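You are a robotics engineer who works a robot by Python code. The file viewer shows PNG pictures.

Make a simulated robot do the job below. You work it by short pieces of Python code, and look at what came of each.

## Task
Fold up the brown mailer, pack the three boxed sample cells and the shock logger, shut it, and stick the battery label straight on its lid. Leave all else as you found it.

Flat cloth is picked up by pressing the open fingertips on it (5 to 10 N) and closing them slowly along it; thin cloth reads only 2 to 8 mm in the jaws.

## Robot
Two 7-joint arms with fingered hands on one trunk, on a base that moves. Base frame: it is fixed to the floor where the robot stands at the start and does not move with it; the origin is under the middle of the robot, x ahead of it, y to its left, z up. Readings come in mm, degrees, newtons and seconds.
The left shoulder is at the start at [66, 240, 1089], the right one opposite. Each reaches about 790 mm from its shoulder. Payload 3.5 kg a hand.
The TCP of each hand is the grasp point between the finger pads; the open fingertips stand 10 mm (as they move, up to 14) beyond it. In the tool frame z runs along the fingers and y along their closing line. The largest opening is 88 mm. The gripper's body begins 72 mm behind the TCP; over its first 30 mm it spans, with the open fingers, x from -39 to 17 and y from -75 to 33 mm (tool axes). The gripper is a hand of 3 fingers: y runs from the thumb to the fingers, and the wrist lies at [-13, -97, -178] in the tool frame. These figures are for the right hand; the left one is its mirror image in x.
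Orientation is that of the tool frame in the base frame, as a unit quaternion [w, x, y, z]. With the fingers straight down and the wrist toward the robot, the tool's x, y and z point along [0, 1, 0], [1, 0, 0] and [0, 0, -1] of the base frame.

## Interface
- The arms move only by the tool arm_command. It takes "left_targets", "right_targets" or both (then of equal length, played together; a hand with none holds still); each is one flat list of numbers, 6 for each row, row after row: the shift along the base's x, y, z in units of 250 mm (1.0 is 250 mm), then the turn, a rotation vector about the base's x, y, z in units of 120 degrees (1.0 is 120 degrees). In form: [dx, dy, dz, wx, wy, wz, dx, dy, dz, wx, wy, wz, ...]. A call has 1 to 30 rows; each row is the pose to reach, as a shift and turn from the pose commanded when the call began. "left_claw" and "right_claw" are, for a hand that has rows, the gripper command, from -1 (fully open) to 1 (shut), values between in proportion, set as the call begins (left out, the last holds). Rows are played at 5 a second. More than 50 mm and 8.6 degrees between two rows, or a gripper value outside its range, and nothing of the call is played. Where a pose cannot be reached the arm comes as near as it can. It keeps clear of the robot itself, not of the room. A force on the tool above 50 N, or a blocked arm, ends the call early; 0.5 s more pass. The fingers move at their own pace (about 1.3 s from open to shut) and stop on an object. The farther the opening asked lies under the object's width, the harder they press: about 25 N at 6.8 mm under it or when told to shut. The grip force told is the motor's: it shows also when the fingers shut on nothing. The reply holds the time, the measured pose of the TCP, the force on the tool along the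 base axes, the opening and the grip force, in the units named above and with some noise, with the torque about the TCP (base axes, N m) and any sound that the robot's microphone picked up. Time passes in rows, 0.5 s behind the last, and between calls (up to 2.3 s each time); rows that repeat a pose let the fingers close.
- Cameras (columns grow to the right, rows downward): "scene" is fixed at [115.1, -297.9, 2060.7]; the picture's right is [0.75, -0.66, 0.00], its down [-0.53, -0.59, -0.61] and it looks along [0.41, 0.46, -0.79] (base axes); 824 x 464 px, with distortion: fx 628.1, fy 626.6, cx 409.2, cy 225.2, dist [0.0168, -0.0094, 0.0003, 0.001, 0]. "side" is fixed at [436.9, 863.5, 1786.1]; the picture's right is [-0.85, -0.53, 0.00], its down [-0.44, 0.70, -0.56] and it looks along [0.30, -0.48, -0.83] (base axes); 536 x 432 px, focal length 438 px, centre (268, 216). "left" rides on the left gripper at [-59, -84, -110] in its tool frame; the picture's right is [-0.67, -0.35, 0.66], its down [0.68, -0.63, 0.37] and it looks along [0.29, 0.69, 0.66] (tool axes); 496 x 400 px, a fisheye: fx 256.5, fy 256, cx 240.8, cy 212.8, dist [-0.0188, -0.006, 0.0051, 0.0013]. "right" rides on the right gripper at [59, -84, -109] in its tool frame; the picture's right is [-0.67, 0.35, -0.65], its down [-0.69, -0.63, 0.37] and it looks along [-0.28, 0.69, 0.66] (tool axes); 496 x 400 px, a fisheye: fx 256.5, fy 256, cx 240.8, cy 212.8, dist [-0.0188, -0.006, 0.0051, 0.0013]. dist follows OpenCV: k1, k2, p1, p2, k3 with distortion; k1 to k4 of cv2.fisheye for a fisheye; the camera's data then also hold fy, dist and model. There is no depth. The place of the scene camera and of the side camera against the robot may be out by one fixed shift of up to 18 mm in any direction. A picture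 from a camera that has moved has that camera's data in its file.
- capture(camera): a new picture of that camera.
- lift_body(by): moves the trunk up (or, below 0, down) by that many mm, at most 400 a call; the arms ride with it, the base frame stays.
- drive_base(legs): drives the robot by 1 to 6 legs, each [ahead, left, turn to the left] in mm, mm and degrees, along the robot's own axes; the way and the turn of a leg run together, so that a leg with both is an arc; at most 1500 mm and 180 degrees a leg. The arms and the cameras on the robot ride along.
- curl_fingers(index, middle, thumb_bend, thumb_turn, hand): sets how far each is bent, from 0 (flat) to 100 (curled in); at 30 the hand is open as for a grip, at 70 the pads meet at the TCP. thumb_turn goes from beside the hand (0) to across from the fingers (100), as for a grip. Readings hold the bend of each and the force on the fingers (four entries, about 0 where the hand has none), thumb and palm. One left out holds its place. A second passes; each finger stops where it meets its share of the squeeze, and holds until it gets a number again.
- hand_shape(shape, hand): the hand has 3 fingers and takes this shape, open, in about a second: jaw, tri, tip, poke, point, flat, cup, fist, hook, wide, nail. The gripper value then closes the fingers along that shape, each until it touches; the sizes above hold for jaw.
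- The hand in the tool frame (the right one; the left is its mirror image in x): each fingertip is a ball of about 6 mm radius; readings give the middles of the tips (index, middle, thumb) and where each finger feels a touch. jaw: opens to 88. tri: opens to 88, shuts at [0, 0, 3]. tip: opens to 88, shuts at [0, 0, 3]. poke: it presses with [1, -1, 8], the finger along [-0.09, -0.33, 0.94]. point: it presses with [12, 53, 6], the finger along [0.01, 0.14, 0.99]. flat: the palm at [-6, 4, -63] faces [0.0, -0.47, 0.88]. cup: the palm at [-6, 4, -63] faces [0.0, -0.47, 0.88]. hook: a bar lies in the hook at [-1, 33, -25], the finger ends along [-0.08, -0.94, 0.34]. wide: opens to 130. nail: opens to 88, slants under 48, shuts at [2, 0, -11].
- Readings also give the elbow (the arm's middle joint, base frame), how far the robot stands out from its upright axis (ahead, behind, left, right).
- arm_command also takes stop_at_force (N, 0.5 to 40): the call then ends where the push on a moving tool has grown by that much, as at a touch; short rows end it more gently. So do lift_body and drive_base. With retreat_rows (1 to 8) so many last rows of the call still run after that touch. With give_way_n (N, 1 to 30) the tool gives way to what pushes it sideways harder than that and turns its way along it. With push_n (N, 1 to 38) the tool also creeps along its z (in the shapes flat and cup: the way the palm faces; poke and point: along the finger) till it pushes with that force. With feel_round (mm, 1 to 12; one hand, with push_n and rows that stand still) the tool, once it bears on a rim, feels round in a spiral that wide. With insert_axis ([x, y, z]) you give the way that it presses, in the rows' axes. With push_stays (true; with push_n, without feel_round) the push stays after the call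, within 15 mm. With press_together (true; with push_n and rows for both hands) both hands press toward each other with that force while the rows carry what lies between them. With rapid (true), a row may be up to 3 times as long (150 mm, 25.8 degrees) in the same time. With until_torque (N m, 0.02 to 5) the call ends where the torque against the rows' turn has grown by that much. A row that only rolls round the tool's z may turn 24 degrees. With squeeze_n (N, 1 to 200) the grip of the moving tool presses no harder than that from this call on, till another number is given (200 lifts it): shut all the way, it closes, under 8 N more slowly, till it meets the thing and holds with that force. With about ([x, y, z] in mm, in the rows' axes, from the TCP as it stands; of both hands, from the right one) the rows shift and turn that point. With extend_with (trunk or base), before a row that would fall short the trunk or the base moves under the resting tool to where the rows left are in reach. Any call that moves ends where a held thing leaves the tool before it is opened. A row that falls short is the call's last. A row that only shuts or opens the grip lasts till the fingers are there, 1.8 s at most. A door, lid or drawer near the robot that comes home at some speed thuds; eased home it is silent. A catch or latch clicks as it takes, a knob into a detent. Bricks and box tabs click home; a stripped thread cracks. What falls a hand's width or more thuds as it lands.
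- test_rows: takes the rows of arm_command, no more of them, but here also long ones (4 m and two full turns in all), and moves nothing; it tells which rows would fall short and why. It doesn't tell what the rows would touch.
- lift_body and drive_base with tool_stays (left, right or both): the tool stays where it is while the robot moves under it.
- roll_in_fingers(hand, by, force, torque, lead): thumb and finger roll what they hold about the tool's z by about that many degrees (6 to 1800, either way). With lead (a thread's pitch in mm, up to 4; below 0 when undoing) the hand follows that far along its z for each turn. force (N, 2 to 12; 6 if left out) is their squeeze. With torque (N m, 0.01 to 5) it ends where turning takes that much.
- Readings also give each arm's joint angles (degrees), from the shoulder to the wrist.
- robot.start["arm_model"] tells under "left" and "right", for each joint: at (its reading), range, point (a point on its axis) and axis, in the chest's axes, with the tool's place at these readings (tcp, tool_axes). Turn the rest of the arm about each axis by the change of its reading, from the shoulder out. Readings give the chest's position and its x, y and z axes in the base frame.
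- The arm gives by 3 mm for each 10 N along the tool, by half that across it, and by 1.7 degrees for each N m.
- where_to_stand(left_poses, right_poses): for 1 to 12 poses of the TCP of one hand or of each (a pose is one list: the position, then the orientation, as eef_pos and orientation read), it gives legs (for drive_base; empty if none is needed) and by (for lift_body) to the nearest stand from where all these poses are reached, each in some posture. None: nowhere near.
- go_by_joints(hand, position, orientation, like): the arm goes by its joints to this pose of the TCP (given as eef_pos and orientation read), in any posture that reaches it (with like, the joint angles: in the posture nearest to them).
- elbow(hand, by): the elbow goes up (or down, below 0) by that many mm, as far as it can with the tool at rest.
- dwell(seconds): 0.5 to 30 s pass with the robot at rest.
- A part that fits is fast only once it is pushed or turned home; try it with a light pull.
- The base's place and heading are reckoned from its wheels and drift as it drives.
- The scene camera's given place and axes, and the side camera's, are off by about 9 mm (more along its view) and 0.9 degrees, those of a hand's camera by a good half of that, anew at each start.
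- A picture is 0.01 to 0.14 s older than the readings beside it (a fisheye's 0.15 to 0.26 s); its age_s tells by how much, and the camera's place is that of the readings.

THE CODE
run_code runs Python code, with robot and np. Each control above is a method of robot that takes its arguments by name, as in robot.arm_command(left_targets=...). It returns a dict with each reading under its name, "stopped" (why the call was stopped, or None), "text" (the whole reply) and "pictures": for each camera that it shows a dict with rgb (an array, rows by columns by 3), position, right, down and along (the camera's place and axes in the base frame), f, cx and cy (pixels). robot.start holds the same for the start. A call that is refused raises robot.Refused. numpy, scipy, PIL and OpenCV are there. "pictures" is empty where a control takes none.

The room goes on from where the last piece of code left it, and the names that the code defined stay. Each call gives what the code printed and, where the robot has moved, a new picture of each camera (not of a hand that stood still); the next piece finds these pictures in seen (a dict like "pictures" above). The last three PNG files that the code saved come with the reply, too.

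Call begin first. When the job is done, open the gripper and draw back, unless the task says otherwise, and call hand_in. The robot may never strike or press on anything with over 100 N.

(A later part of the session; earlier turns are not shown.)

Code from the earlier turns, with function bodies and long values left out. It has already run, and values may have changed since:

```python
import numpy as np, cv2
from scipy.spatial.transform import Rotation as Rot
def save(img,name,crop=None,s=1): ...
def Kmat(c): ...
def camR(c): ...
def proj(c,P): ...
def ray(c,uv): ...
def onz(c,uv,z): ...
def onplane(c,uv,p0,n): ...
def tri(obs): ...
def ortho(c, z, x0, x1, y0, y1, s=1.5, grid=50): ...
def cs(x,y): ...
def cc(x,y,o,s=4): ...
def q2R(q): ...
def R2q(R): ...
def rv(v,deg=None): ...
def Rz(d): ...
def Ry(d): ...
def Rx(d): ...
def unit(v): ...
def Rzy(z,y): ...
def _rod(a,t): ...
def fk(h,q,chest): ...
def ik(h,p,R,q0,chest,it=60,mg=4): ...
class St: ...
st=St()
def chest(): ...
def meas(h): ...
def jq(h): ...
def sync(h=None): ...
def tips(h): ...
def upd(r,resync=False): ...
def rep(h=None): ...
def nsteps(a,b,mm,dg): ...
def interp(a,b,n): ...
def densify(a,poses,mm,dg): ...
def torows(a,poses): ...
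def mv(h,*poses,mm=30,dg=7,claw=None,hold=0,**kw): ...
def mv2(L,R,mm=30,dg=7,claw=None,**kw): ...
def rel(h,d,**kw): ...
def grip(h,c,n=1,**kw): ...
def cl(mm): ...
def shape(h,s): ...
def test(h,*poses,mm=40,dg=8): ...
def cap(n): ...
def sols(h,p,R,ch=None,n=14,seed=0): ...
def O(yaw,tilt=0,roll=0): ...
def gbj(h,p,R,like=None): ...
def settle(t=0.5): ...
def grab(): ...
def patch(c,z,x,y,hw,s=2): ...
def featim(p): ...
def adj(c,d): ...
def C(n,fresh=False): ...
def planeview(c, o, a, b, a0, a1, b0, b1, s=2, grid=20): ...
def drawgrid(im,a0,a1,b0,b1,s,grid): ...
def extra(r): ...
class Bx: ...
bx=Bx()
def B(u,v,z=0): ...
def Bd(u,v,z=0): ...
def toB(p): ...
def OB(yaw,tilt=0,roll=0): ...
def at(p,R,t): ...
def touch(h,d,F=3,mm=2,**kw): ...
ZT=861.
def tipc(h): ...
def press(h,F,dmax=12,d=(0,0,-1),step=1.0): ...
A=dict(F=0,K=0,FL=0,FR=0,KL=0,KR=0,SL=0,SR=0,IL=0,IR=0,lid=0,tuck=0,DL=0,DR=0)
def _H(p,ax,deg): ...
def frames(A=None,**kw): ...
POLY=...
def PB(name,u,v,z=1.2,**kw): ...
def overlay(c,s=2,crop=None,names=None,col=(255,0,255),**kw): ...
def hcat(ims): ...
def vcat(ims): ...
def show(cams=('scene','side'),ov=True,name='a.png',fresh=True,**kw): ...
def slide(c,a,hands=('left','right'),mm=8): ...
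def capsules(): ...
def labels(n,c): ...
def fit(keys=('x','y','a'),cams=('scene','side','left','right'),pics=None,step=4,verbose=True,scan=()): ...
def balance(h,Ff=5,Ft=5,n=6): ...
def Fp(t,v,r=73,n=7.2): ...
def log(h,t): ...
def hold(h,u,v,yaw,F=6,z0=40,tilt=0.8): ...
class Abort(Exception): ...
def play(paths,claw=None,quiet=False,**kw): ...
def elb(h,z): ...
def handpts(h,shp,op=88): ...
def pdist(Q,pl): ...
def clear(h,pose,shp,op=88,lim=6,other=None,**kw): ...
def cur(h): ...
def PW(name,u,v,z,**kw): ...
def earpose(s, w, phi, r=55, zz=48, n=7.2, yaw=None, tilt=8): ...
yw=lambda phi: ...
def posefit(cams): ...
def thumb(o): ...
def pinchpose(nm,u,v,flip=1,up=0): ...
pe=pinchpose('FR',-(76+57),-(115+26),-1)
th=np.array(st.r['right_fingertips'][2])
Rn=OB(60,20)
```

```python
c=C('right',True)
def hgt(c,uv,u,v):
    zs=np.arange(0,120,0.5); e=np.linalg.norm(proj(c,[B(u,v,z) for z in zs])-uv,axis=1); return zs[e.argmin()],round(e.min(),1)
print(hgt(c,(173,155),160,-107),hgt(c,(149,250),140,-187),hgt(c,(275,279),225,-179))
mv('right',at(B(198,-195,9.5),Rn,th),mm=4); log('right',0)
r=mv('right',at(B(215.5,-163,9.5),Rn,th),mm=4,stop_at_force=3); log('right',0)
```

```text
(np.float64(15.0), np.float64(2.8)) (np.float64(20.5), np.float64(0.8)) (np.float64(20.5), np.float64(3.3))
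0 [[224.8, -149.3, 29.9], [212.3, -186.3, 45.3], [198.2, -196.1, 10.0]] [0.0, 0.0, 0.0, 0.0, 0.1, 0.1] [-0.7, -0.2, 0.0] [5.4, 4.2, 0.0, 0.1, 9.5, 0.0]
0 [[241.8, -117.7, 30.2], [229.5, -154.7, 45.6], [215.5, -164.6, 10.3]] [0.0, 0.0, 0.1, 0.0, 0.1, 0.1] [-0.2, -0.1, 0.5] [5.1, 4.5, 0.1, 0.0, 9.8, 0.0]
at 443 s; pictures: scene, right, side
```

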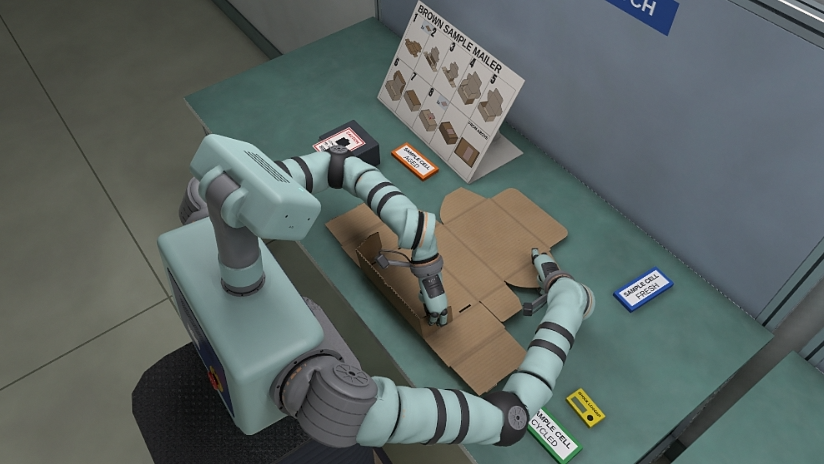

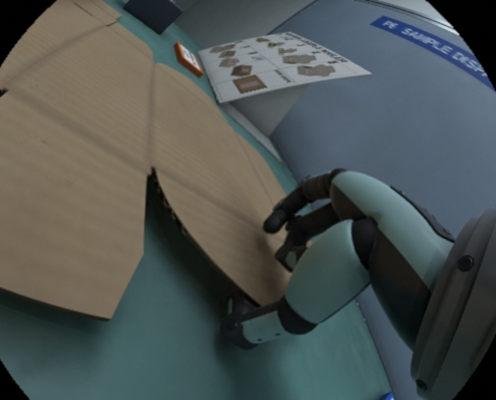

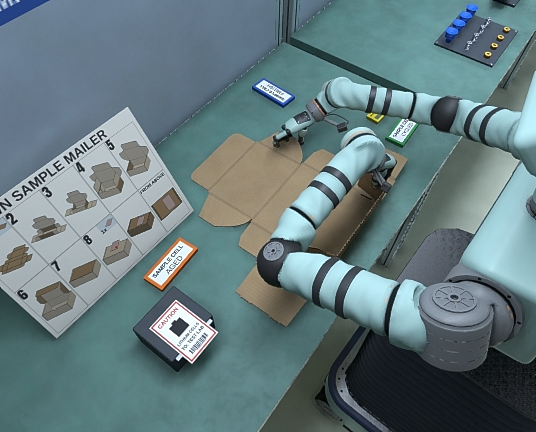

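```python
rel('left',[0,0,-24],mm=5); grip('left',cl(30),3,squeeze_n=200); rel('left',[0,0,55]); sync('left')
mv('left',(B(22,-10,115),OB(-88)),claw=-1); hold('left',25,-10,-88,7.5); log('right',0)
A['K']=3;A['DR']=3; fit(('x','y','a','K','DR','lid'),step=2)
def hookK(K,lid,DR,ins=0,rollf=0.62,yaw=60,tilt=20,n=7.2):
    p=PW('DR',215.5+0.52*ins,-163+0.86*ins,1.2-n,K=K,lid=lid,DR=DR)
    R=rv(Bd(0,-1,0),max(1e-3,rollf*(K+lid)))@OB(yaw,tilt)
    return at(p,R,th)
path=[]
for K in [10,25,45,60,75,90,105,120]:
    l=min(14,K*0.6); d=min(22,K*0.9); ps=hookK(K,l,d,yaw=60+min(K,60)*0.15,tilt=20-min(K,40)*0.2); path.append(ps)
    print(K,np.round(toB(ps[0])),clear('right',ps,'nail',op=44,other=cur('left'),K=K,lid=l,DR=d),clear('left',meas('left'),'jaw',lim=2,K=K,lid=l,DR=d) if K>60 else '')
print(test('right',*path))
```

```text
left hold [0.0, 7.5, 0.0, 0.0, 5.8, 0.0] [-0.8, 2.3, 13.0]
0 [[241.7, -115.8, 30.5], [229.3, -152.8, 45.9], [216.2, -162.2, 10.4]] [0.0, 0.0, 0.0, 0.0, 1.2, 0.1] [0.1, -0.4, -2.4] [0.0, 7.5, 0.0, 0.0, 5.8, 0.0]
fit {'x': 618.5, 'y': 268.2, 'a': -5.0, 'K': 3.0, 'DR': 6.8, 'lid': 1.9}
10 [ 227. -136.   34.] {'thumb1-DR': -0.4, 'thumb2-DR': -0.7} 
25 [ 200. -133.   87.] {'thumb1-DR': 0.0, 'thumb2-DR': -0.6} 
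45 [ 164. -133.  120.] {'thumb1-DR': -1.2, 'thumb2-DR': -0.5} 
60 [ 130. -132.  137.] {'thumb1-DR': -1.9, 'thumb2-DR': -0.4} 
75 [  94. -132.  145.] {'index2-lid': 5.9, 'index2-DR': 4.3, 'middle1-DR': 3.5, 'middle2-DR': 4.0, 'thumb0-DR': 5.0, 'thumb1-DR': -2.7, 'thumb2-DR': -0.5} {'index2-base': 0.7, 'middle2-base': 0.7, 'thumb2-base': -1.7, 'thumb2-table': 0.6}
90 [  57. -132.  144.] {'index2-lid': 3.6, 'index2-DR': 2.2, 'middle0-DR': 5.4, 'middle1-DR': 0.8, 'middle2-DR': 1.3, 'thumb0-DR': 3.7, 'thumb1-DR': -3.7, 'thumb2-DR': -0.7} {'index2-base': 0.7, 'middle2-base': 0.7, 'thumb2-base': -1.7, 'flange-lid': -3.3, 'wrist-lid': -30.8, 'wrist-tuck': -4.7, 'wrist-DL': -27.2, 'thumb2-table': 0.6}
105 [  22. -132.  134.] {'index1-lid': 4.7, 'index2-lid': 1.4, 'index2-DR': 0.1, 'middle0-DR': 1.8, 'middle1-DR': -1.9, 'middle2-DR': -1.4, 'thumb0-DR': 2.0, 'thumb1-DR': -4.8, 'thumb2-DR': -0.8} {'index2-base': 0.7, 'middle2-base': 0.7, 'thumb2-base': -1.7, 'palm-lid': -7.5, 'flange-lid': -38.4, 'wrist-lid': -34.3, 'wrist-DL': -15.9, 'thumb2-table': 0.6}
120 [  -9. -132.  114.] {'index1-lid': 1.7, 'index2-lid': -0.7, 'middle0-lid': 5.0, 'middle1-lid': 5.5, 'index2-DR': -1.9, 'middle0-DR': -1.8, 'middle1-DR': -4.7, 'middle2-DR': -4.2, 'thumb0-DR': 0.1, 'thumb1-DR': -5.9, 'thumb2-DR': -0.9, 'cam-table': 2.5} {'index2-base': 0.7, 'middle2-base': 0.7, 'thumb2-base': -1.7, 'palm-K': 0.8, 'middle0-K': -5.7, 'palm-lid': -10.3, 'flange-lid': -11.2, 'cam-lid': -2.2, 'middle0-lid': -7.5, 'thumb0-lid': -6.8, 'thumb2-table': 0.6}
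every row is in reach
right fingertips at the last pose, as now bent (base frame): [[584.0, 162.0, 985.0], [559.0, 127.0, 983.0], [589.0, 108.0, 965.0]]
at 459 s; pictures: scene, left, side
```

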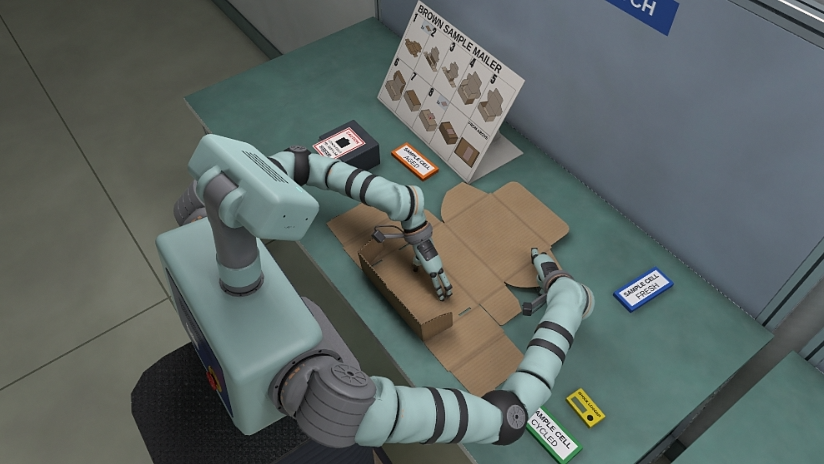

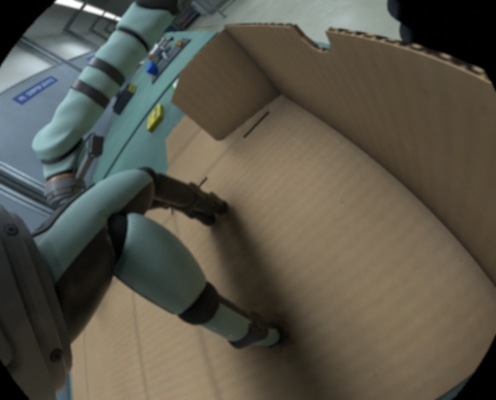

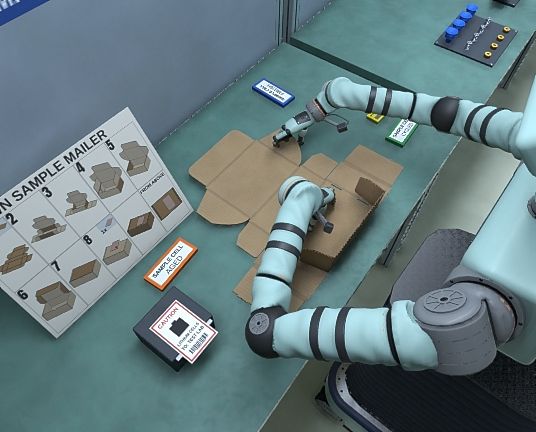

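```python
def stepK(K,dl=0,dd=0,ins=0,rollf=0.75,keys=('K','lid','DR'),yaw=None,tilt=None):
    K0,l0,d0=A['K'],A['lid'],A['DR']
    yw_=yaw if yaw is not None else 60+min(K,60)*0.12; tl_=tilt if tilt is not None else 20-min(K,40)*0.2
    mv('right',*[hookK(K0+(K-K0)*f,l0+dl*f,d0+dd*f,ins,rollf,yw_,tl_) for f in (0.5,1)],mm=7,dg=4)
    A.update(K=K,lid=l0+dl,DR=d0+dd); fit(keys,step=2)
    print('  ',st.r['right_finger forces'],st.r['right_contact_force'],st.r['left_finger forces'])
    return st.r['right_finger forces'][4]
for K,dl,dd in [(10,2,6),(20,3,6),(32,2,4),(45,0,1)]:
    if stepK(K,dl,dd)<0.4: break
show(('right','side'))
```

```text
fit {'K': 9.6, 'lid': 3.9, 'DR': 12.4}
   [0.1, 0.0, 0.0, 0.0, 1.8, 0.0] [-0.5, 0.0, -1.7] [0.0, 7.5, 0.0, 0.0, 7.4, 0.1]
fit {'K': 17.4, 'lid': 7.2, 'DR': 23.2}
   [0.0, 0.0, 0.1, 0.1, 2.1, 0.0] [1.0, 0.1, -1.8] [0.1, 6.9, 0.0, 0.0, 7.6, 0.0]
fit {'K': -3.6, 'lid': 8.5, 'DR': 17.9}
   [0.0, 0.0, 0.0, 0.0, 0.0, 0.0] [-0.3, -0.3, 0.3] [0.0, 6.9, 0.0, 0.0, 7.7, 0.0]
at 471 s; pictures: scene, right, side, a.png
```

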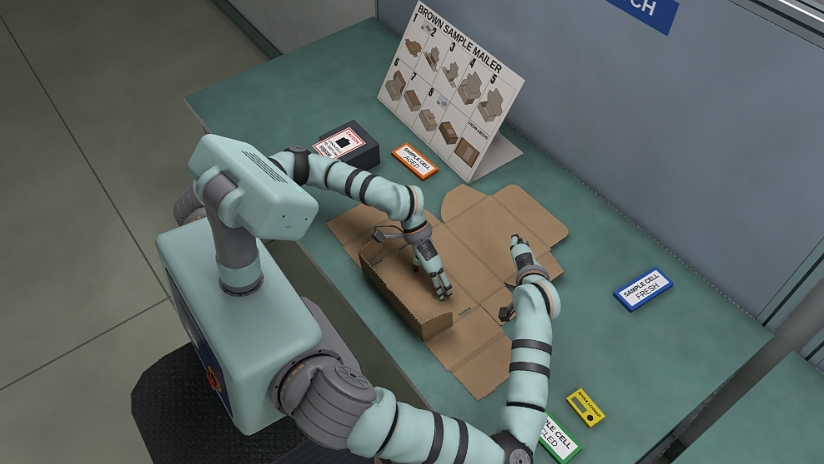

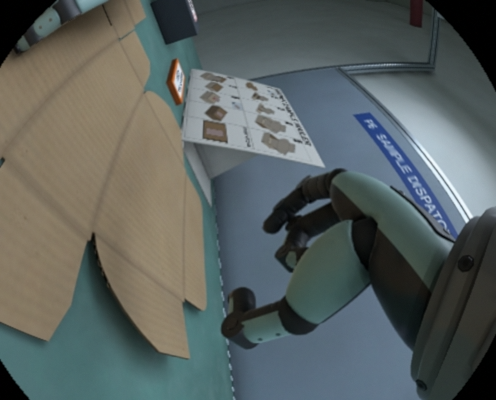

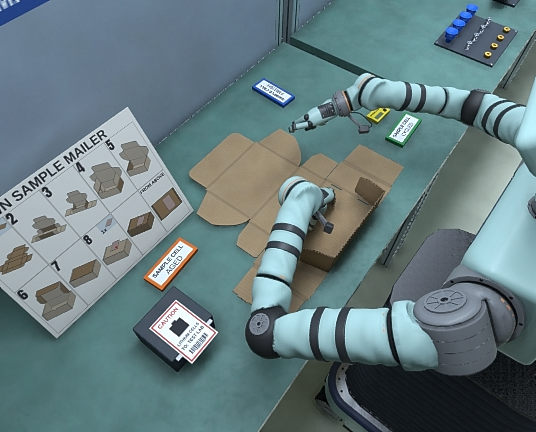

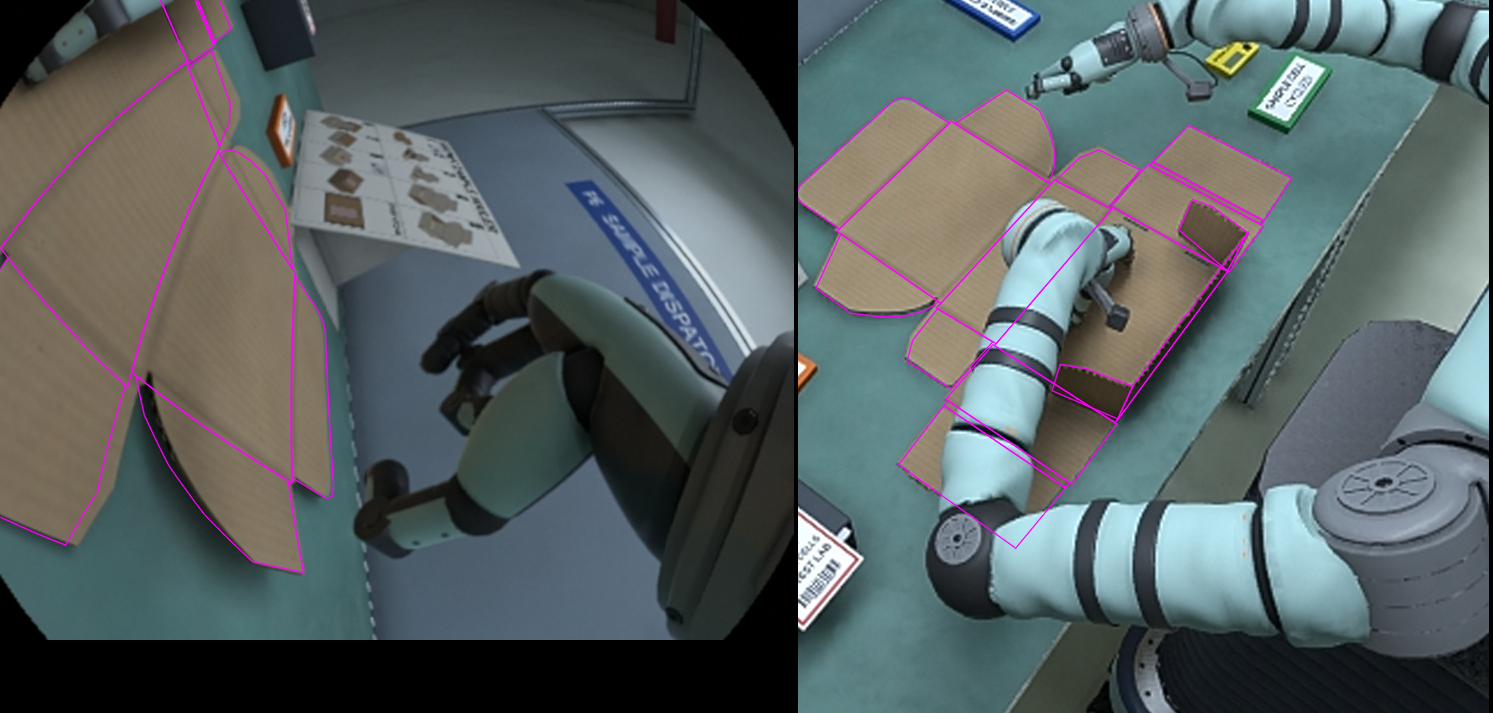

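```python
mv('right',(B(170,-240,110),OB(72,5)),mm=20); shape('right','flat'); print(st.r['right_fingertips'])
A.update(K=0,lid=4,DR=18); fit(('x','y','a','lid','DR'),step=2)
tm=np.array(st.r['right_fingertips'][1])
def spat(K,lid,u=225,v=-92,n=7.2,yaw=82,tilt=21,rollf=1.0,lift=0):
    p=PW('lid',u,v,1.2-n,K=K,lid=lid); p[2]=max(p[2],ZT+8)+lift
    return at(p,rv(Bd(0,-1,0),max(1e-3,rollf*(K+lid)))@OB(yaw,tilt),tm)
path=[]
for v in (-200,-160,-130):
    ps=spat(0,0,u=225+(v+92)*0.14,v=v); path.append(ps); print(v,clear('right',ps,'flat'))
for K in [4,15,30,45,60,75,90,105,120]:
    l=4+min(8,K*0.4); ps=spat(K,l,rollf=0.8); path.append(ps)
    print(K,np.round(toB(ps[0])),clear('right',ps,'flat',lim=4,other=cur('left'),K=K,lid=l))
print(test('right',*path))
```

```text
[[8.2, 78.7, -17.7], [-10.5, 83.6, -10.1], [44.2, 41.8, -38.3]]
fit {'x': 618.5, 'y': 269.0, 'a': -5.0, 'lid': 3.2, 'DR': 13.9}
-200 {'index2-table': 5.1, 'middle2-table': 4.3}
-160 {'index2-DR': 0.5, 'middle1-DR': -3.0, 'middle2-DR': -2.5, 'index2-table': 5.1, 'middle2-table': 4.3}
-130 {'index0-DR': 2.2, 'index1-DR': -4.9, 'index2-DR': -6.6, 'middle0-DR': -0.2, 'middle1-DR': -4.6, 'middle2-DR': -7.0, 'index2-table': 5.1, 'middle2-table': 4.3}
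4 [ 210. -164.  -31.] {'index1-lid': -6.2, 'index2-lid': -6.1, 'middle1-lid': -6.1, 'middle2-lid': -6.5, 'palm-DR': 3.1, 'index0-DR': -3.4, 'index1-DR': -6.5, 'index2-DR': -6.0, 'middle0-DR': -1.3, 'middle1-DR': -5.3, 'middle2-DR': -4.8, 'thumb1-DR': -2.6, 'thumb2-DR': -6.4}
15 [ 213. -164.    0.] {'index1-lid': -5.0, 'index2-lid': -7.0, 'middle1-lid': -5.9, 'middle2-lid': -6.6, 'palm-DR': 3.2, 'index0-DR': -2.1, 'index1-DR': -5.3, 'index2-DR': -4.8, 'middle0-DR': -1.0, 'middle1-DR': -5.2, 'middle2-DR': -4.7, 'thumb1-DR': -3.1, 'thumb2-DR': -4.1}
30 [ 206. -164.   38.] {'index1-lid': -3.8, 'index2-lid': -6.0, 'middle1-lid': -5.8, 'middle2-lid': -6.7, 'palm-DR': 3.4, 'index0-DR': -0.8, 'index1-DR': -4.0, 'index2-DR': -3.5, 'middle0-DR': -0.8, 'middle1-DR': -5.1, 'middle2-DR': -4.6, 'thumb1-DR': -2.4, 'thumb2-DR': -2.0}
45 [ 190. -164.   69.] {'index1-lid': -2.6, 'index2-lid': -7.0, 'middle1-lid': -5.7, 'middle2-lid': -6.8, 'palm-DR': 3.4, 'index0-DR': 0.4, 'index1-DR': -3.0, 'index2-DR': -2.5, 'middle0-DR': -0.6, 'middle1-DR': -5.0, 'middle2-DR': -4.5, 'thumb1-DR': -1.0, 'thumb2-DR': 0.3}
60 [ 166. -164.   95.] {'index1-lid': -1.6, 'index2-lid': -6.2, 'middle1-lid': -5.6, 'middle2-lid': -6.9, 'palm-DR': 3.5, 'index0-DR': 1.5, 'index1-DR': -1.9, 'index2-DR': -1.4, 'middle0-DR': -0.5, 'middle1-DR': -5.0, 'middle2-DR': -4.5, 'thumb1-DR': 0.8, 'thumb2-DR': 2.3}
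75 [ 137. -164.  114.] {'index1-lid': -0.5, 'index2-lid': -5.2, 'middle1-lid': -5.6, 'middle2-lid': -6.9, 'palm-DR': 3.5, 'index0-DR': 2.5, 'index1-DR': -0.9, 'index2-DR': -0.8, 'middle0-DR': -0.4, 'middle1-DR': -4.9, 'middle2-DR': -4.4, 'thumb1-DR': 2.7}
90 [ 105. -164.  124.] {'index1-lid': 0.5, 'index2-lid': -4.2, 'middle1-lid': -5.6, 'middle2-lid': -6.9, 'palm-DR': 3.4, 'index0-DR': 3.5, 'index1-DR': 0.1, 'index2-DR': -0.0, 'middle0-DR': -0.4, 'middle1-DR': -4.9, 'middle2-DR': -4.4}
105 [  71. -164.  125.] {'index1-lid': 1.4, 'index2-lid': -3.3, 'middle1-lid': -5.6, 'middle2-lid': -6.9, 'palm-DR': 3.2, 'index1-DR': 1.0, 'index2-DR': 0.7, 'middle0-DR': -0.5, 'middle1-DR': -4.9, 'middle2-DR': -4.4}
120 [  39. -164.  117.] {'index1-lid': 2.3, 'index2-lid': -2.4, 'middle1-lid': -5.6, 'middle2-lid': -6.9, 'thumb2-FR': 0.6, 'cam-IR': -7.0, 'palm-DR': 2.9, 'index1-DR': 1.9, 'index2-DR': 1.5, 'middle0-DR': -0.6, 'middle1-DR': -4.9, 'middle2-DR': -4.4, 'cam-table': -4.9}
every row is in reach
right fingertips at the last pose, as now bent (base frame): [[602.0, 174.0, 965.0], [599.0, 181.0, 984.0], [601.0, 139.0, 935.0]]
at 479 s; pictures: scene, right, side
```

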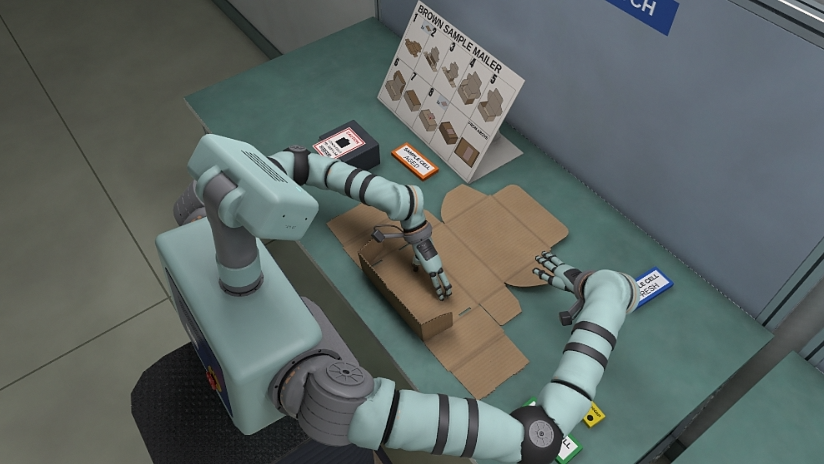

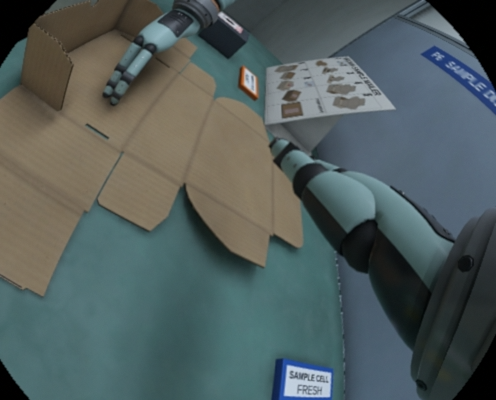

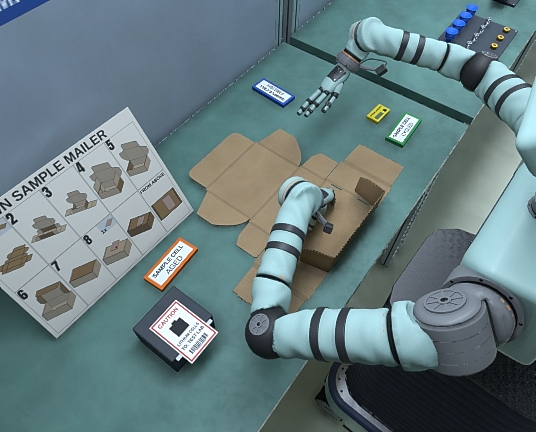

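```python
_handpts=handpts
def handpts(h,shp,op=88):
    P,Rr,N=_handpts(h,shp,op)
    if st.r[h+'_shape']==shp and shp in('flat','point','poke'):
        N_=np.array(N)
        for i,n in enumerate(['index','middle','thumb']):
            idx=np.where(np.char.startswith(N_,n))[0]; d=np.array(st.r[h+'_fingertips'][i])-P[idx[-1]]
            P[idx]+=np.linspace(0,1,len(idx))[:,None]*d
    return P,Rr,N
for v in (-205,-160,-130,-97):
    ps=spat(0,0,u=228+(v+97)*0.14,v=v); print(v,np.round(toB(ps[0]+ps[1]@np.array(st.r['right_fingertips'][2]))),clear('right',ps,'flat',lim=5))
ps=spat(0,0,u=213,v=-205,lift=45); mv('right',ps,spat(0,0,u=213,v=-205,lift=5),mm=20); rep('right')
mv('right',spat(0,0,u=213,v=-205),mm=3,stop_at_force=3); log('right',0)
for v in (-170,-145,-120,-97):
    r=mv('right',spat(0,0,u=228+(v+97)*0.14,v=v),mm=5,stop_at_force=4); log('right',v)
    if r['stopped']: break
A['K']=5; fit(('x','y','a','K','lid','DR'),step=2)
```

```text
-205 [ 152. -246.   19.] {'middle2-table': 2.0}
-160 [ 158. -201.   19.] {'index1-DR': 4.4, 'index2-DR': -2.6, 'middle1-DR': -1.5, 'middle2-DR': -0.8, 'middle2-table': 2.0}
-130 [ 162. -171.   19.] {'index0-DR': 1.1, 'index1-DR': -3.3, 'index2-DR': -4.5, 'middle0-DR': -1.5, 'middle1-DR': -6.8, 'middle2-DR': -6.7, 'middle2-table': 2.0}
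-97 [ 167. -138.   19.] {'index2-lid': 2.1, 'middle1-lid': 2.9, 'middle2-lid': -4.3, 'index1-DR': 4.3, 'index2-DR': 3.6, 'middle1-DR': 0.9, 'middle2-DR': 0.2, 'thumb2-DR': 4.3, 'middle2-table': 2.0}
right p [784.9, -23.2, 833.3] err [-0.7  0.9 -1.3] 0.4 F [-0.7, 0.8, -0.4] open 0.0 g 0.1 ff [0.0, 0.0, 0.0, 0.1, 0.0, 0.0] q [65, 33, -24, 17, 138, -106, -71] el [506, -74, 1053]
0 [[189.7, -209.8, 16.0], [209.4, -203.0, 13.7], [160.9, -244.5, 20.9]] [0.1, 0.1, 0.0, 0.1, 0.0, 0.0] [0.1, 0.1, 0.5] [0.0, 6.1, 0.0, 0.0, 8.9, 0.1]
-170 [[195.5, -175.5, 18.5], [215.2, -168.8, 16.2], [166.6, -210.3, 23.5]] [0.1, 0.2, 0.1, 0.1, 0.0, 0.0] [0.0, -0.4, -0.4] [0.0, 6.5, 0.0, 0.1, 8.1, 0.0]
-145 [[198.7, -150.2, 18.1], [218.4, -143.4, 15.9], [169.8, -184.9, 23.0]] [0.1, 0.5, 0.1, 0.1, 0.1, 0.0] [-0.4, -0.1, 0.1] [0.1, 7.5, 0.0, 0.0, 7.7, 0.1]
-120 [[202.8, -123.6, 15.6], [223.1, -117.8, 16.8], [173.7, -159.1, 21.6]] [0.9, 0.1, 0.0, 0.0, 0.0, 0.0] [-0.5, -0.4, -0.8] [0.0, 6.3, 0.0, 0.1, 8.7, 0.1]
-97 [[207.2, -101.7, 14.2], [226.9, -94.9, 14.8], [177.1, -135.7, 22.9]] [0.1, 1.3, 0.0, 0.0, 0.1, 0.1] [0.0, -0.8, -0.8] [0.0, 6.1, 0.0, 0.1, 8.7, 0.0]
fit {'x': 618.0, 'y': 268.0, 'a': -4.9, 'K': 11.0, 'lid': 2.9, 'DR': 22.9}
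at 493 s; pictures: scene, right, side
```

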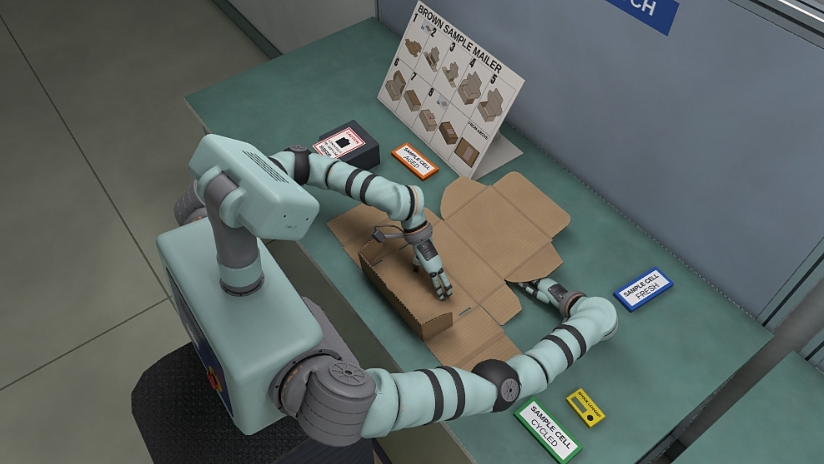

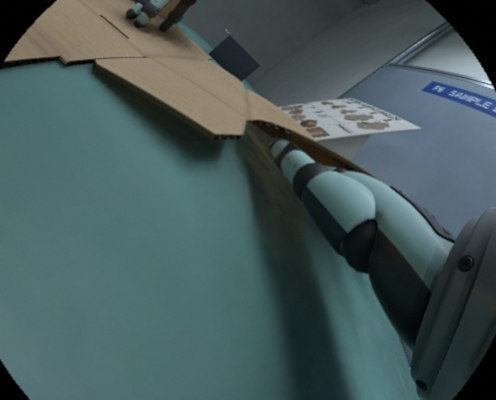

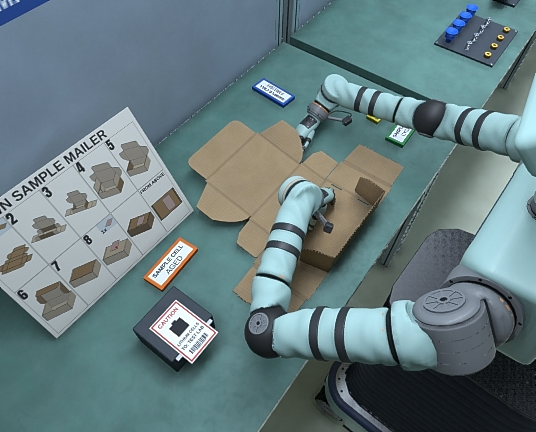

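```python
tm=np.array(st.r['right_fingertips'][1]); print(st.r['right_fingertips'])
def stepS(K,tilt,yaw=78,rollf=0.9,u=228,dl=1,keys=('K','lid','DR')):
    K0,l0=A['K'],A['lid']
    ps=spat(K,l0+dl,u=u,v=-95,yaw=yaw,tilt=tilt,rollf=rollf)
    cc_=clear('right',ps,'flat',lim=1,other=cur('left'),K=K,lid=l0+dl); print('  ',{k:v for k,v in cc_.items() if not k.endswith(('lid','DR')) or k.startswith('thumb')})
    mv('right',ps,mm=7,dg=3)
    A.update(K=K,lid=l0+dl); fit(keys,step=2)
    print('  ',st.r['right_finger forces'],st.r['right_contact_force'],st.r['left_finger forces'],np.round(jq('right')))
    return np.linalg.norm(st.r['right_contact_force'])
print(test('right',spat(18,4,u=228,v=-95,yaw=78,tilt=30,rollf=.9),spat(28,5,u=228,v=-95,yaw=78,tilt=34,rollf=.9)))
for K,t in [(18,30),(28,34),(40,35)]: stepS(K,t)
show(('scene','side'))
```

```text
[[8.8, 79.0, -17.9], [-9.8, 88.0, -15.0], [34.0, 46.9, -39.7]]
every row is in reach
right fingertips at the last pose, as now bent (base frame): [[803.0, 151.0, 921.0], [818.0, 154.0, 934.0], [772.0, 121.0, 905.0]]
   {'cam-table': -14.6}
fit {'K': 21.0, 'lid': 4.2, 'DR': 17.2}
   [0.0, 1.9, 0.0, 0.0, 0.0, 0.0] [1.9, 0.6, -0.5] [0.1, 6.1, 0.0, 0.1, 8.9, 0.0] [ 49.  28. -18.  51. 130. -76. -84.]
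   {'cam-table': -19.7}
fit {'K': 31.0, 'lid': 8.2, 'DR': 17.6}
   [0.0, 2.6, 0.1, 0.1, 0.0, 0.0] [-2.4, -2.1, 2.5] [0.0, 5.7, 0.1, 0.0, 9.1, 0.0] [ 47.  27. -13.  54. 132. -77. -92.]
   {'cam-table': -13.6}
fit {'K': 43.0, 'lid': 7.8, 'DR': 19.5}
   [0.0, 2.3, 0.0, 0.0, 0.0, 0.0] [1.0, 0.0, -1.5] [0.0, 5.5, 0.0, 0.0, 9.1, 0.1] [  42.   26.   -8.   63.  132.  -76. -103.]
at 505 s; pictures: scene, right, side, a.png
```

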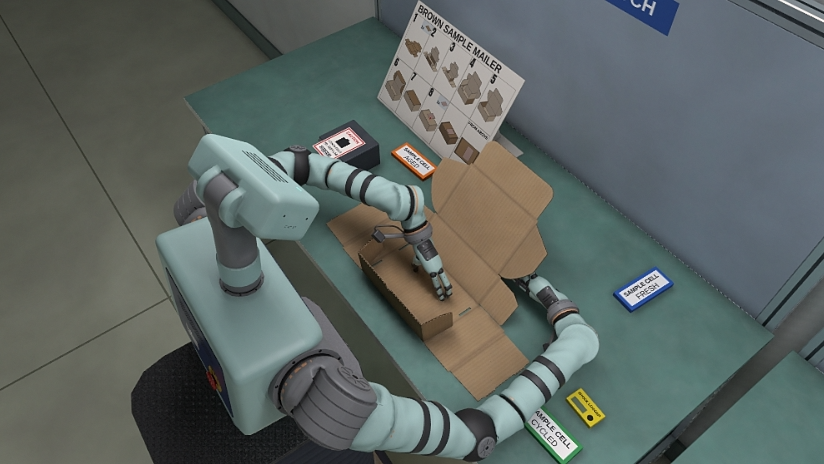

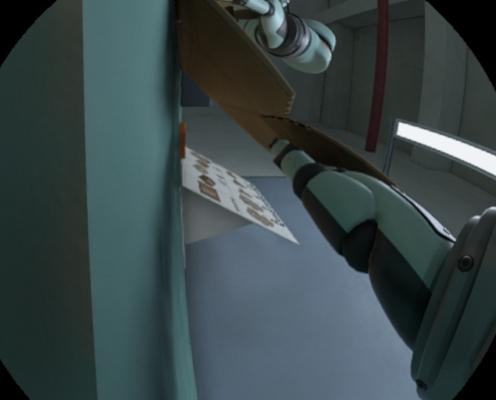

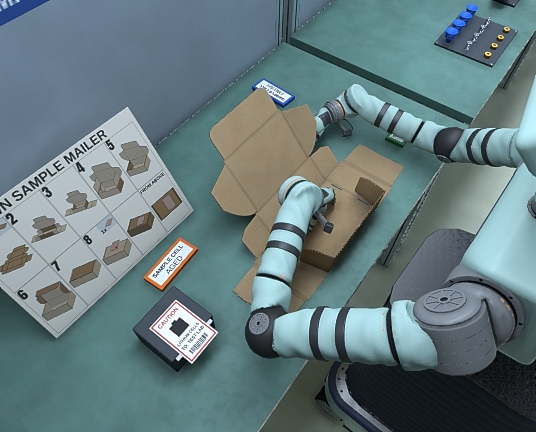

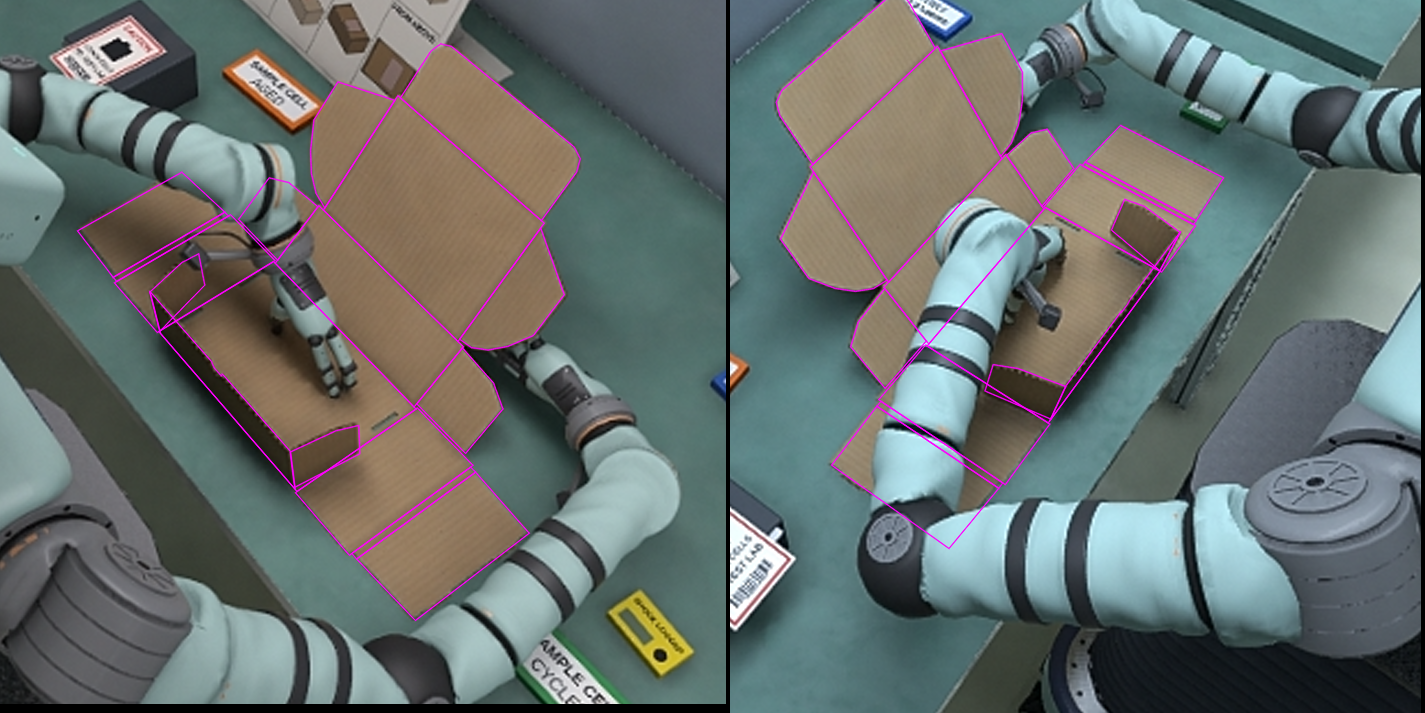

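```python
def guard(h,ps,shp,ok,op=88,mn=0,**kw):
    c_=clear(h,ps,shp,op=op,lim=3,other=cur('left' if h=='right' else 'right'),**kw)
    bad={k:v for k,v in c_.items() if not ok(k) and v<mn}
    if bad: raise Abort(str(bad))
    return c_
def stepS(K,tilt,yaw,roll,u=228,dl=0,keys=('K','lid','DR'),v=-95):
    K0,l0=A['K'],A['lid']
    ps=spat(K,l0+dl,u=u,v=v,yaw=yaw,tilt=tilt,rollf=roll/(K+l0+dl))
    guard('right',ps,'flat',lambda k:k.endswith(('lid','DR')) and not k.startswith(('thumb','cam','fl','wr')),K=K,lid=l0+dl)
    cl_={k:v for k,v in clear('left',meas('left'),'jaw',lim=3,K=K+3,lid=l0+dl).items() if not k.endswith(('base','table','IL','SL','PL'))}
    if cl_: raise Abort('left '+str(cl_))
    mv('right',ps,mm=7,dg=3)
    A.update(K=K,lid=l0+dl); fit(keys,step=2)
    print('  ',st.r['right_finger forces'],st.r['right_contact_force'],st.r['left_finger forces'],np.round(jq('right')))
for K,t,y_,ro in [(55,32,84,48),(66,30,84,55),(76,30,84,60)]: stepS(K,t,y_,ro)
```

```text
Traceback (most recent call last):
  File "code49", line 16, in <module>
    for K,t,y_,ro in [(55,32,84,48),(66,30,84,55),(76,30,84,60)]: stepS(K,t,y_,ro)
                                                                  ~~~~~^^^^^^^^^^^
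  File "code49", line 10, in stepS
    guard('right',ps,'flat',lambda k:k.endswith(('lid','DR')) and not k.startswith(('thumb','cam','fl','wr')),K=K,lid=l0+dl)
    ~~~~~^^^^^^^^^^^^^^^^^^^^^^^^^^^^^^^^^^^^^^^^^^^^^^^^^^^^^^^^^^^^^^^^^^^^^^^^^^^^^^^^^^^^^^^^^^^^^^^^^^^^^^^^^^^^^^^^^^^
  File "code49", line 5, in guard
    if bad: raise Abort(str(bad))
            ^^^^^^^^^^^^^^^^^^^^^
Abort: {'thumb2-DR': -0.8}
at 505 s; pictures: none, as the robot has not moved
```

```python
for K in (55,76,100,120):
    for u,t,y_,ro in [(222,30,82,0.75),(222,28,82,0.6),(222,25,82,0.5),(215,25,88,0.5),(228,22,82,0.45)]:
        ps=spat(K,8,u=u,v=-95,yaw=y_,tilt=t,rollf=ro)
        print(K,(u,t,y_,ro),clear('right',ps,'flat',lim=2,K=K,lid=8,DR=17))
```

```text
55 (222, 30, 82, 0.75) {'index1-lid': -1.6, 'index2-lid': -5.6, 'middle1-lid': -4.3, 'middle2-lid': -4.3, 'palm-DR': -2.1, 'index0-DR': -4.4, 'index1-DR': -5.8, 'index2-DR': -5.6, 'middle0-DR': -3.3, 'middle1-DR': -5.0, 'middle2-DR': -4.8, 'thumb2-DR': -5.4}
55 (222, 28, 82, 0.6) {'index1-lid': -0.3, 'index2-lid': -6.4, 'middle1-lid': -4.9, 'middle2-lid': -4.9, 'palm-DR': -5.8, 'index0-DR': -6.9, 'index1-DR': -6.2, 'index2-DR': -4.9, 'middle0-DR': -5.1, 'middle1-DR': -5.7, 'middle2-DR': -5.6, 'thumb1-DR': 0.1, 'thumb2-DR': -2.4}
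55 (222, 25, 82, 0.5) {'index1-lid': 1.7, 'index2-lid': -3.9, 'middle1-lid': -5.4, 'middle2-lid': -5.3, 'palm-DR': -9.6, 'index0-DR': -2.9, 'index1-DR': -2.5, 'index2-DR': -2.3, 'middle0-DR': -7.2, 'middle1-DR': -6.9, 'middle2-DR': -6.3, 'thumb1-DR': 1.8}
55 (215, 25, 88, 0.5) {'index2-lid': -4.4, 'middle1-lid': -4.8, 'middle2-lid': -4.8, 'palm-DR': -5.2, 'index0-DR': -5.8, 'index1-DR': -5.1, 'index2-DR': -3.6, 'middle0-DR': -4.9, 'middle1-DR': -5.7, 'middle2-DR': -5.5, 'thumb2-DR': 1.2}
55 (228, 22, 82, 0.45) {'index2-lid': -2.5, 'middle1-lid': -5.7, 'middle2-lid': -5.7, 'palm-DR': -9.2, 'index0-DR': -0.1, 'index1-DR': -0.7, 'index2-DR': -0.7, 'middle0-DR': -7.4, 'middle1-DR': -7.5, 'middle2-DR': -7.0}
76 (222, 30, 82, 0.75) {'index1-lid': -1.3, 'index2-lid': -6.2, 'middle1-lid': -4.4, 'middle2-lid': -4.5, 'palm-DR': -2.7, 'index0-DR': -6.5, 'index1-DR': -7.5, 'index2-DR': -6.8, 'middle0-DR': -3.6, 'middle1-DR': -5.2, 'middle2-DR': -5.0, 'thumb1-DR': 1.8, 'thumb2-DR': -5.6}
76 (222, 28, 82, 0.6) {'index1-lid': 1.5, 'index2-lid': -3.7, 'middle1-lid': -4.9, 'middle2-lid': -4.9, 'palm-DR': -5.8, 'index0-DR': -4.2, 'index1-DR': -3.5, 'index2-DR': -2.3, 'middle0-DR': -5.2, 'middle1-DR': -5.8, 'middle2-DR': -5.6, 'thumb1-DR': 1.1, 'thumb2-DR': 1.9}
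76 (222, 25, 82, 0.5) {'index2-lid': -0.9, 'middle1-lid': -5.4, 'middle2-lid': -5.3, 'palm-DR': -8.4, 'index0-DR': -0.2, 'index1-DR': 0.4, 'index2-DR': 0.6, 'middle0-DR': -6.7, 'middle1-DR': -6.5, 'middle2-DR': -6.2}
76 (215, 25, 88, 0.5) {'index2-lid': -1.5, 'middle1-lid': -4.7, 'middle2-lid': -4.6, 'palm-DR': -3.5, 'index0-DR': -3.7, 'index1-DR': -3.0, 'index2-DR': -1.0, 'middle0-DR': -3.9, 'middle1-DR': -5.4, 'middle2-DR': -5.1}
76 (228, 22, 82, 0.45) {'index2-lid': 0.6, 'middle1-lid': -5.7, 'middle2-lid': -5.5, 'palm-DR': -10.8, 'index2-DR': 1.8, 'middle0-DR': -8.1, 'middle1-DR': -7.5, 'middle2-DR': -6.6}
100 (222, 30, 82, 0.75) {'index1-lid': -0.3, 'index2-lid': -6.1, 'middle1-lid': -4.5, 'middle2-lid': -4.6, 'palm-DR': -3.2, 'index0-DR': -7.6, 'index1-DR': -6.9, 'index2-DR': -4.8, 'middle0-DR': -3.9, 'middle1-DR': -5.3, 'middle2-DR': -5.1, 'thumb1-DR': 0.2, 'thumb2-DR': -2.7}
100 (222, 28, 82, 0.6) {'index2-lid': -1.0, 'middle1-lid': -4.9, 'middle2-lid': -4.9, 'palm-DR': -5.0, 'index0-DR': -1.6, 'index1-DR': -1.0, 'index2-DR': 0.4, 'middle0-DR': -5.0, 'middle1-DR': -5.8, 'middle2-DR': -5.6}
100 (222, 25, 82, 0.5) {'middle1-lid': -5.2, 'middle2-lid': -4.9, 'palm-DR': -6.1, 'index0-DR': 1.9, 'middle0-DR': -5.7, 'middle1-DR': -6.0, 'middle2-DR': -5.8}
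100 (215, 25, 88, 0.5) {'index2-lid': 1.3, 'middle1-lid': -4.3, 'middle2-lid': -4.2, 'palm-DR': -6.1, 'index0-DR': -3.6, 'index1-DR': -1.5, 'index2-DR': 1.5, 'middle0-DR': -2.3, 'middle1-DR': -4.8, 'middle2-DR': -4.5}
100 (228, 22, 82, 0.45) {'middle1-lid': -5.5, 'middle2-lid': -5.2, 'palm-DR': -7.0, 'middle0-DR': -6.2, 'middle1-DR': -6.2, 'middle2-DR': -5.9}
120 (222, 30, 82, 0.75) {'index1-lid': 0.8, 'index2-lid': -4.5, 'middle1-lid': -4.6, 'middle2-lid': -4.7, 'palm-DR': -3.3, 'index0-DR': -6.0, 'index1-DR': -5.3, 'index2-DR': -3.2, 'middle0-DR': -4.0, 'middle1-DR': -5.4, 'middle2-DR': -5.2, 'thumb1-DR': 0.2, 'thumb2-DR': -0.3}
120 (222, 28, 82, 0.6) {'index2-lid': 1.1, 'middle1-lid': -4.8, 'middle2-lid': -4.8, 'palm-DR': -3.9, 'index0-DR': 0.1, 'index1-DR': 0.7, 'middle0-DR': -4.6, 'middle1-DR': -5.6, 'middle2-DR': -5.4}
120 (222, 25, 82, 0.5) {'middle1-lid': -4.9, 'middle2-lid': -4.6, 'palm-DR': -3.4, 'middle0-DR': -4.4, 'middle1-DR': -5.5, 'middle2-DR': -5.2}
120 (215, 25, 88, 0.5) {'middle1-lid': -3.8, 'middle2-lid': -3.7, 'palm-DR': -8.0, 'index0-DR': -5.0, 'index1-DR': -1.0, 'middle0-DR': -0.6, 'middle1-DR': -4.1, 'middle2-DR': -3.8}
120 (228, 22, 82, 0.45) {'middle1-lid': -5.0, 'middle2-lid': -4.7, 'palm-DR': -2.9, 'middle0-DR': -4.2, 'middle1-DR': -5.4, 'middle2-DR': -5.0}
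at 505 s; pictures: none, as the robot has not moved
```

```python
lib7=r'''
from scipy.optimize import minimize
def edist(Q,pl):
    pl=np.array(pl,float); a=pl; b=np.roll(pl,-1,0); d=b-a
    t=np.clip(((Q[:,None,:2]-a)*d).sum(2)/(d*d).sum(1),0,1); e=np.linalg.norm(Q[:,None,:2]-(a+t[...,None]*d),axis=2).min(1)
    x,y=Q[:,0:1],Q[:,1:2]; cr=((a[:,1]>y)!=(b[:,1]>y))&(x<a[:,0]+(y-a[:,1])*d[:,0]/np.where(d[:,1]==0,1e-9,d[:,1]))
    return np.where(cr.sum(1)%2==1,-e,e)
def optR(h,p,t,R,shp,op=88,outer=(),inner=(),mg=5,other=None,wreg=3.,reach=(270,520),Rpref=None,wp=0.,**kw):
    P,Rr,N=handpts(h,shp,op); T=frames(**kw); Ti={k:np.linalg.inv(v) for k,v in T.items()}
    dt=np.linalg.norm(P-t,axis=1); m=np.minimum(mg,np.maximum(0,dt-6)*0.12)
    sh=fk(h,jq(h),chest())[2][1]; wr=np.array([-13*(1 if h=='right' else -1),-97,-178.])
    if other: oh='left' if h=='right' else 'right'; P2,R2,_=handpts(oh,other[1],other[2]); W2=(other[0][0]+P2@other[0][1].T)[::2]; R2=R2[::2]
    def cost(x):
        Rn=rv(x)@R; W=p+(P-t)@Rn.T; Q=toB(W); c=0
        for k,pl in POLY.items():
            L=Q@Ti[k][:3,:3].T+Ti[k][:3,3]; hh=L[:,2]-1.2
            if k not in outer and k not in inner and (np.abs(hh)-Rr).min()>mg+2: continue
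            e=edist(L,pl); d=np.hypot(np.maximum(e,0),hh)
            if k in outer or k in inner:
                wrong=(hh>0) if k in outer else (hh<0)
                d=np.where(wrong&(np.abs(hh)<60),np.where(e<0,-np.minimum(np.abs(hh),-e),d),d)
            c+=(np.maximum(0,m-(d-1.1-Rr))**2).sum()
        c+=(np.maximum(0,m+3*(dt>30)-(Q[:,2]-Rr))**2).sum()*2
        if other: c+=(np.maximum(0,18-((np.linalg.norm(W[:,None]-W2,axis=2)-R2).min(1)-Rr))**2).sum()
        dd=np.linalg.norm(p+Rn@(wr-t)-sh); c+=max(0,dd-reach[1])**2+max(0,reach[0]-dd)**2
        if Rpref is not None: c+=wp*np.degrees(Rot.from_matrix(Rn@Rpref.T).magnitude())**2/100
        return c+wreg*np.degrees(np.linalg.norm(x))**2/100
    best=None
    for x0 in (np.zeros(3),):
        s=minimize(cost,x0,method='Nelder-Mead',options=dict(initial_simplex=np.r_[[x0],x0+0.2*np.eye(3)],xatol=0.004,fatol=0.1,maxfev=220))
        if best is None or s.fun<best.fun: best=s
    return rv(best.x)@R,best.fun
'''
open('lib7.py','w').write(lib7); exec(lib7)
R=st.cmd['right'][1]; plan={}; Kp=A['K']
for K in (52,60,68,76,86,96,106,114,122):
    p=PW('lid',228,-97,1.2-7.6,K=K,lid=8)
    R,cst=optR('right',p,tm,rv(Bd(0,-1,0),(K-Kp)*0.6)@R,'flat',outer=('lid','DR','KR','K','tuck'),K=K,lid=8,DR=17); Kp=K
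    plan[K]=at(p,R,tm); print(K,round(cst),np.round(toB(p+R@(np.array([-13,-97,-178])-tm))),clear('right',plan[K],'flat',lim=1,K=K,lid=8,DR=17))
print(test('right',*plan.values()))
```

```text
52 63 [ 132. -341.  112.] {'middle1-lid': -0.4, 'middle2-lid': -1.7, 'middle1-DR': -1.2, 'middle2-DR': -1.7}
60 10 [ 132. -342.  115.] {'middle1-lid': 0.6, 'middle2-lid': -0.8, 'middle1-DR': -0.0, 'middle2-DR': -0.8}
68 2 [ 133. -343.  120.] {'middle2-lid': -0.5, 'middle2-DR': -0.1}
76 1 [ 128. -342.  126.] {'middle2-lid': -0.5, 'middle2-DR': 0.3}
86 1 [ 111. -341.  132.] {'middle2-lid': -0.6, 'middle2-DR': 0.5}
96 1 [  92. -341.  136.] {'middle2-lid': -0.7, 'middle2-DR': 0.5}
106 1 [  71. -340.  137.] {'middle2-lid': -0.8, 'middle2-DR': 0.5}
114 1 [  54. -340.  136.] {'middle2-lid': -0.9, 'middle2-DR': 0.5}
122 1 [  38. -339.  131.] {'middle2-lid': -1.0, 'middle2-DR': 0.6}
every row is in reach
right fingertips at the last pose, as now bent (base frame): [[621.0, 164.0, 980.0], [603.0, 171.0, 988.0], [647.0, 128.0, 968.0]]
at 507 s; pictures: scene, side
```

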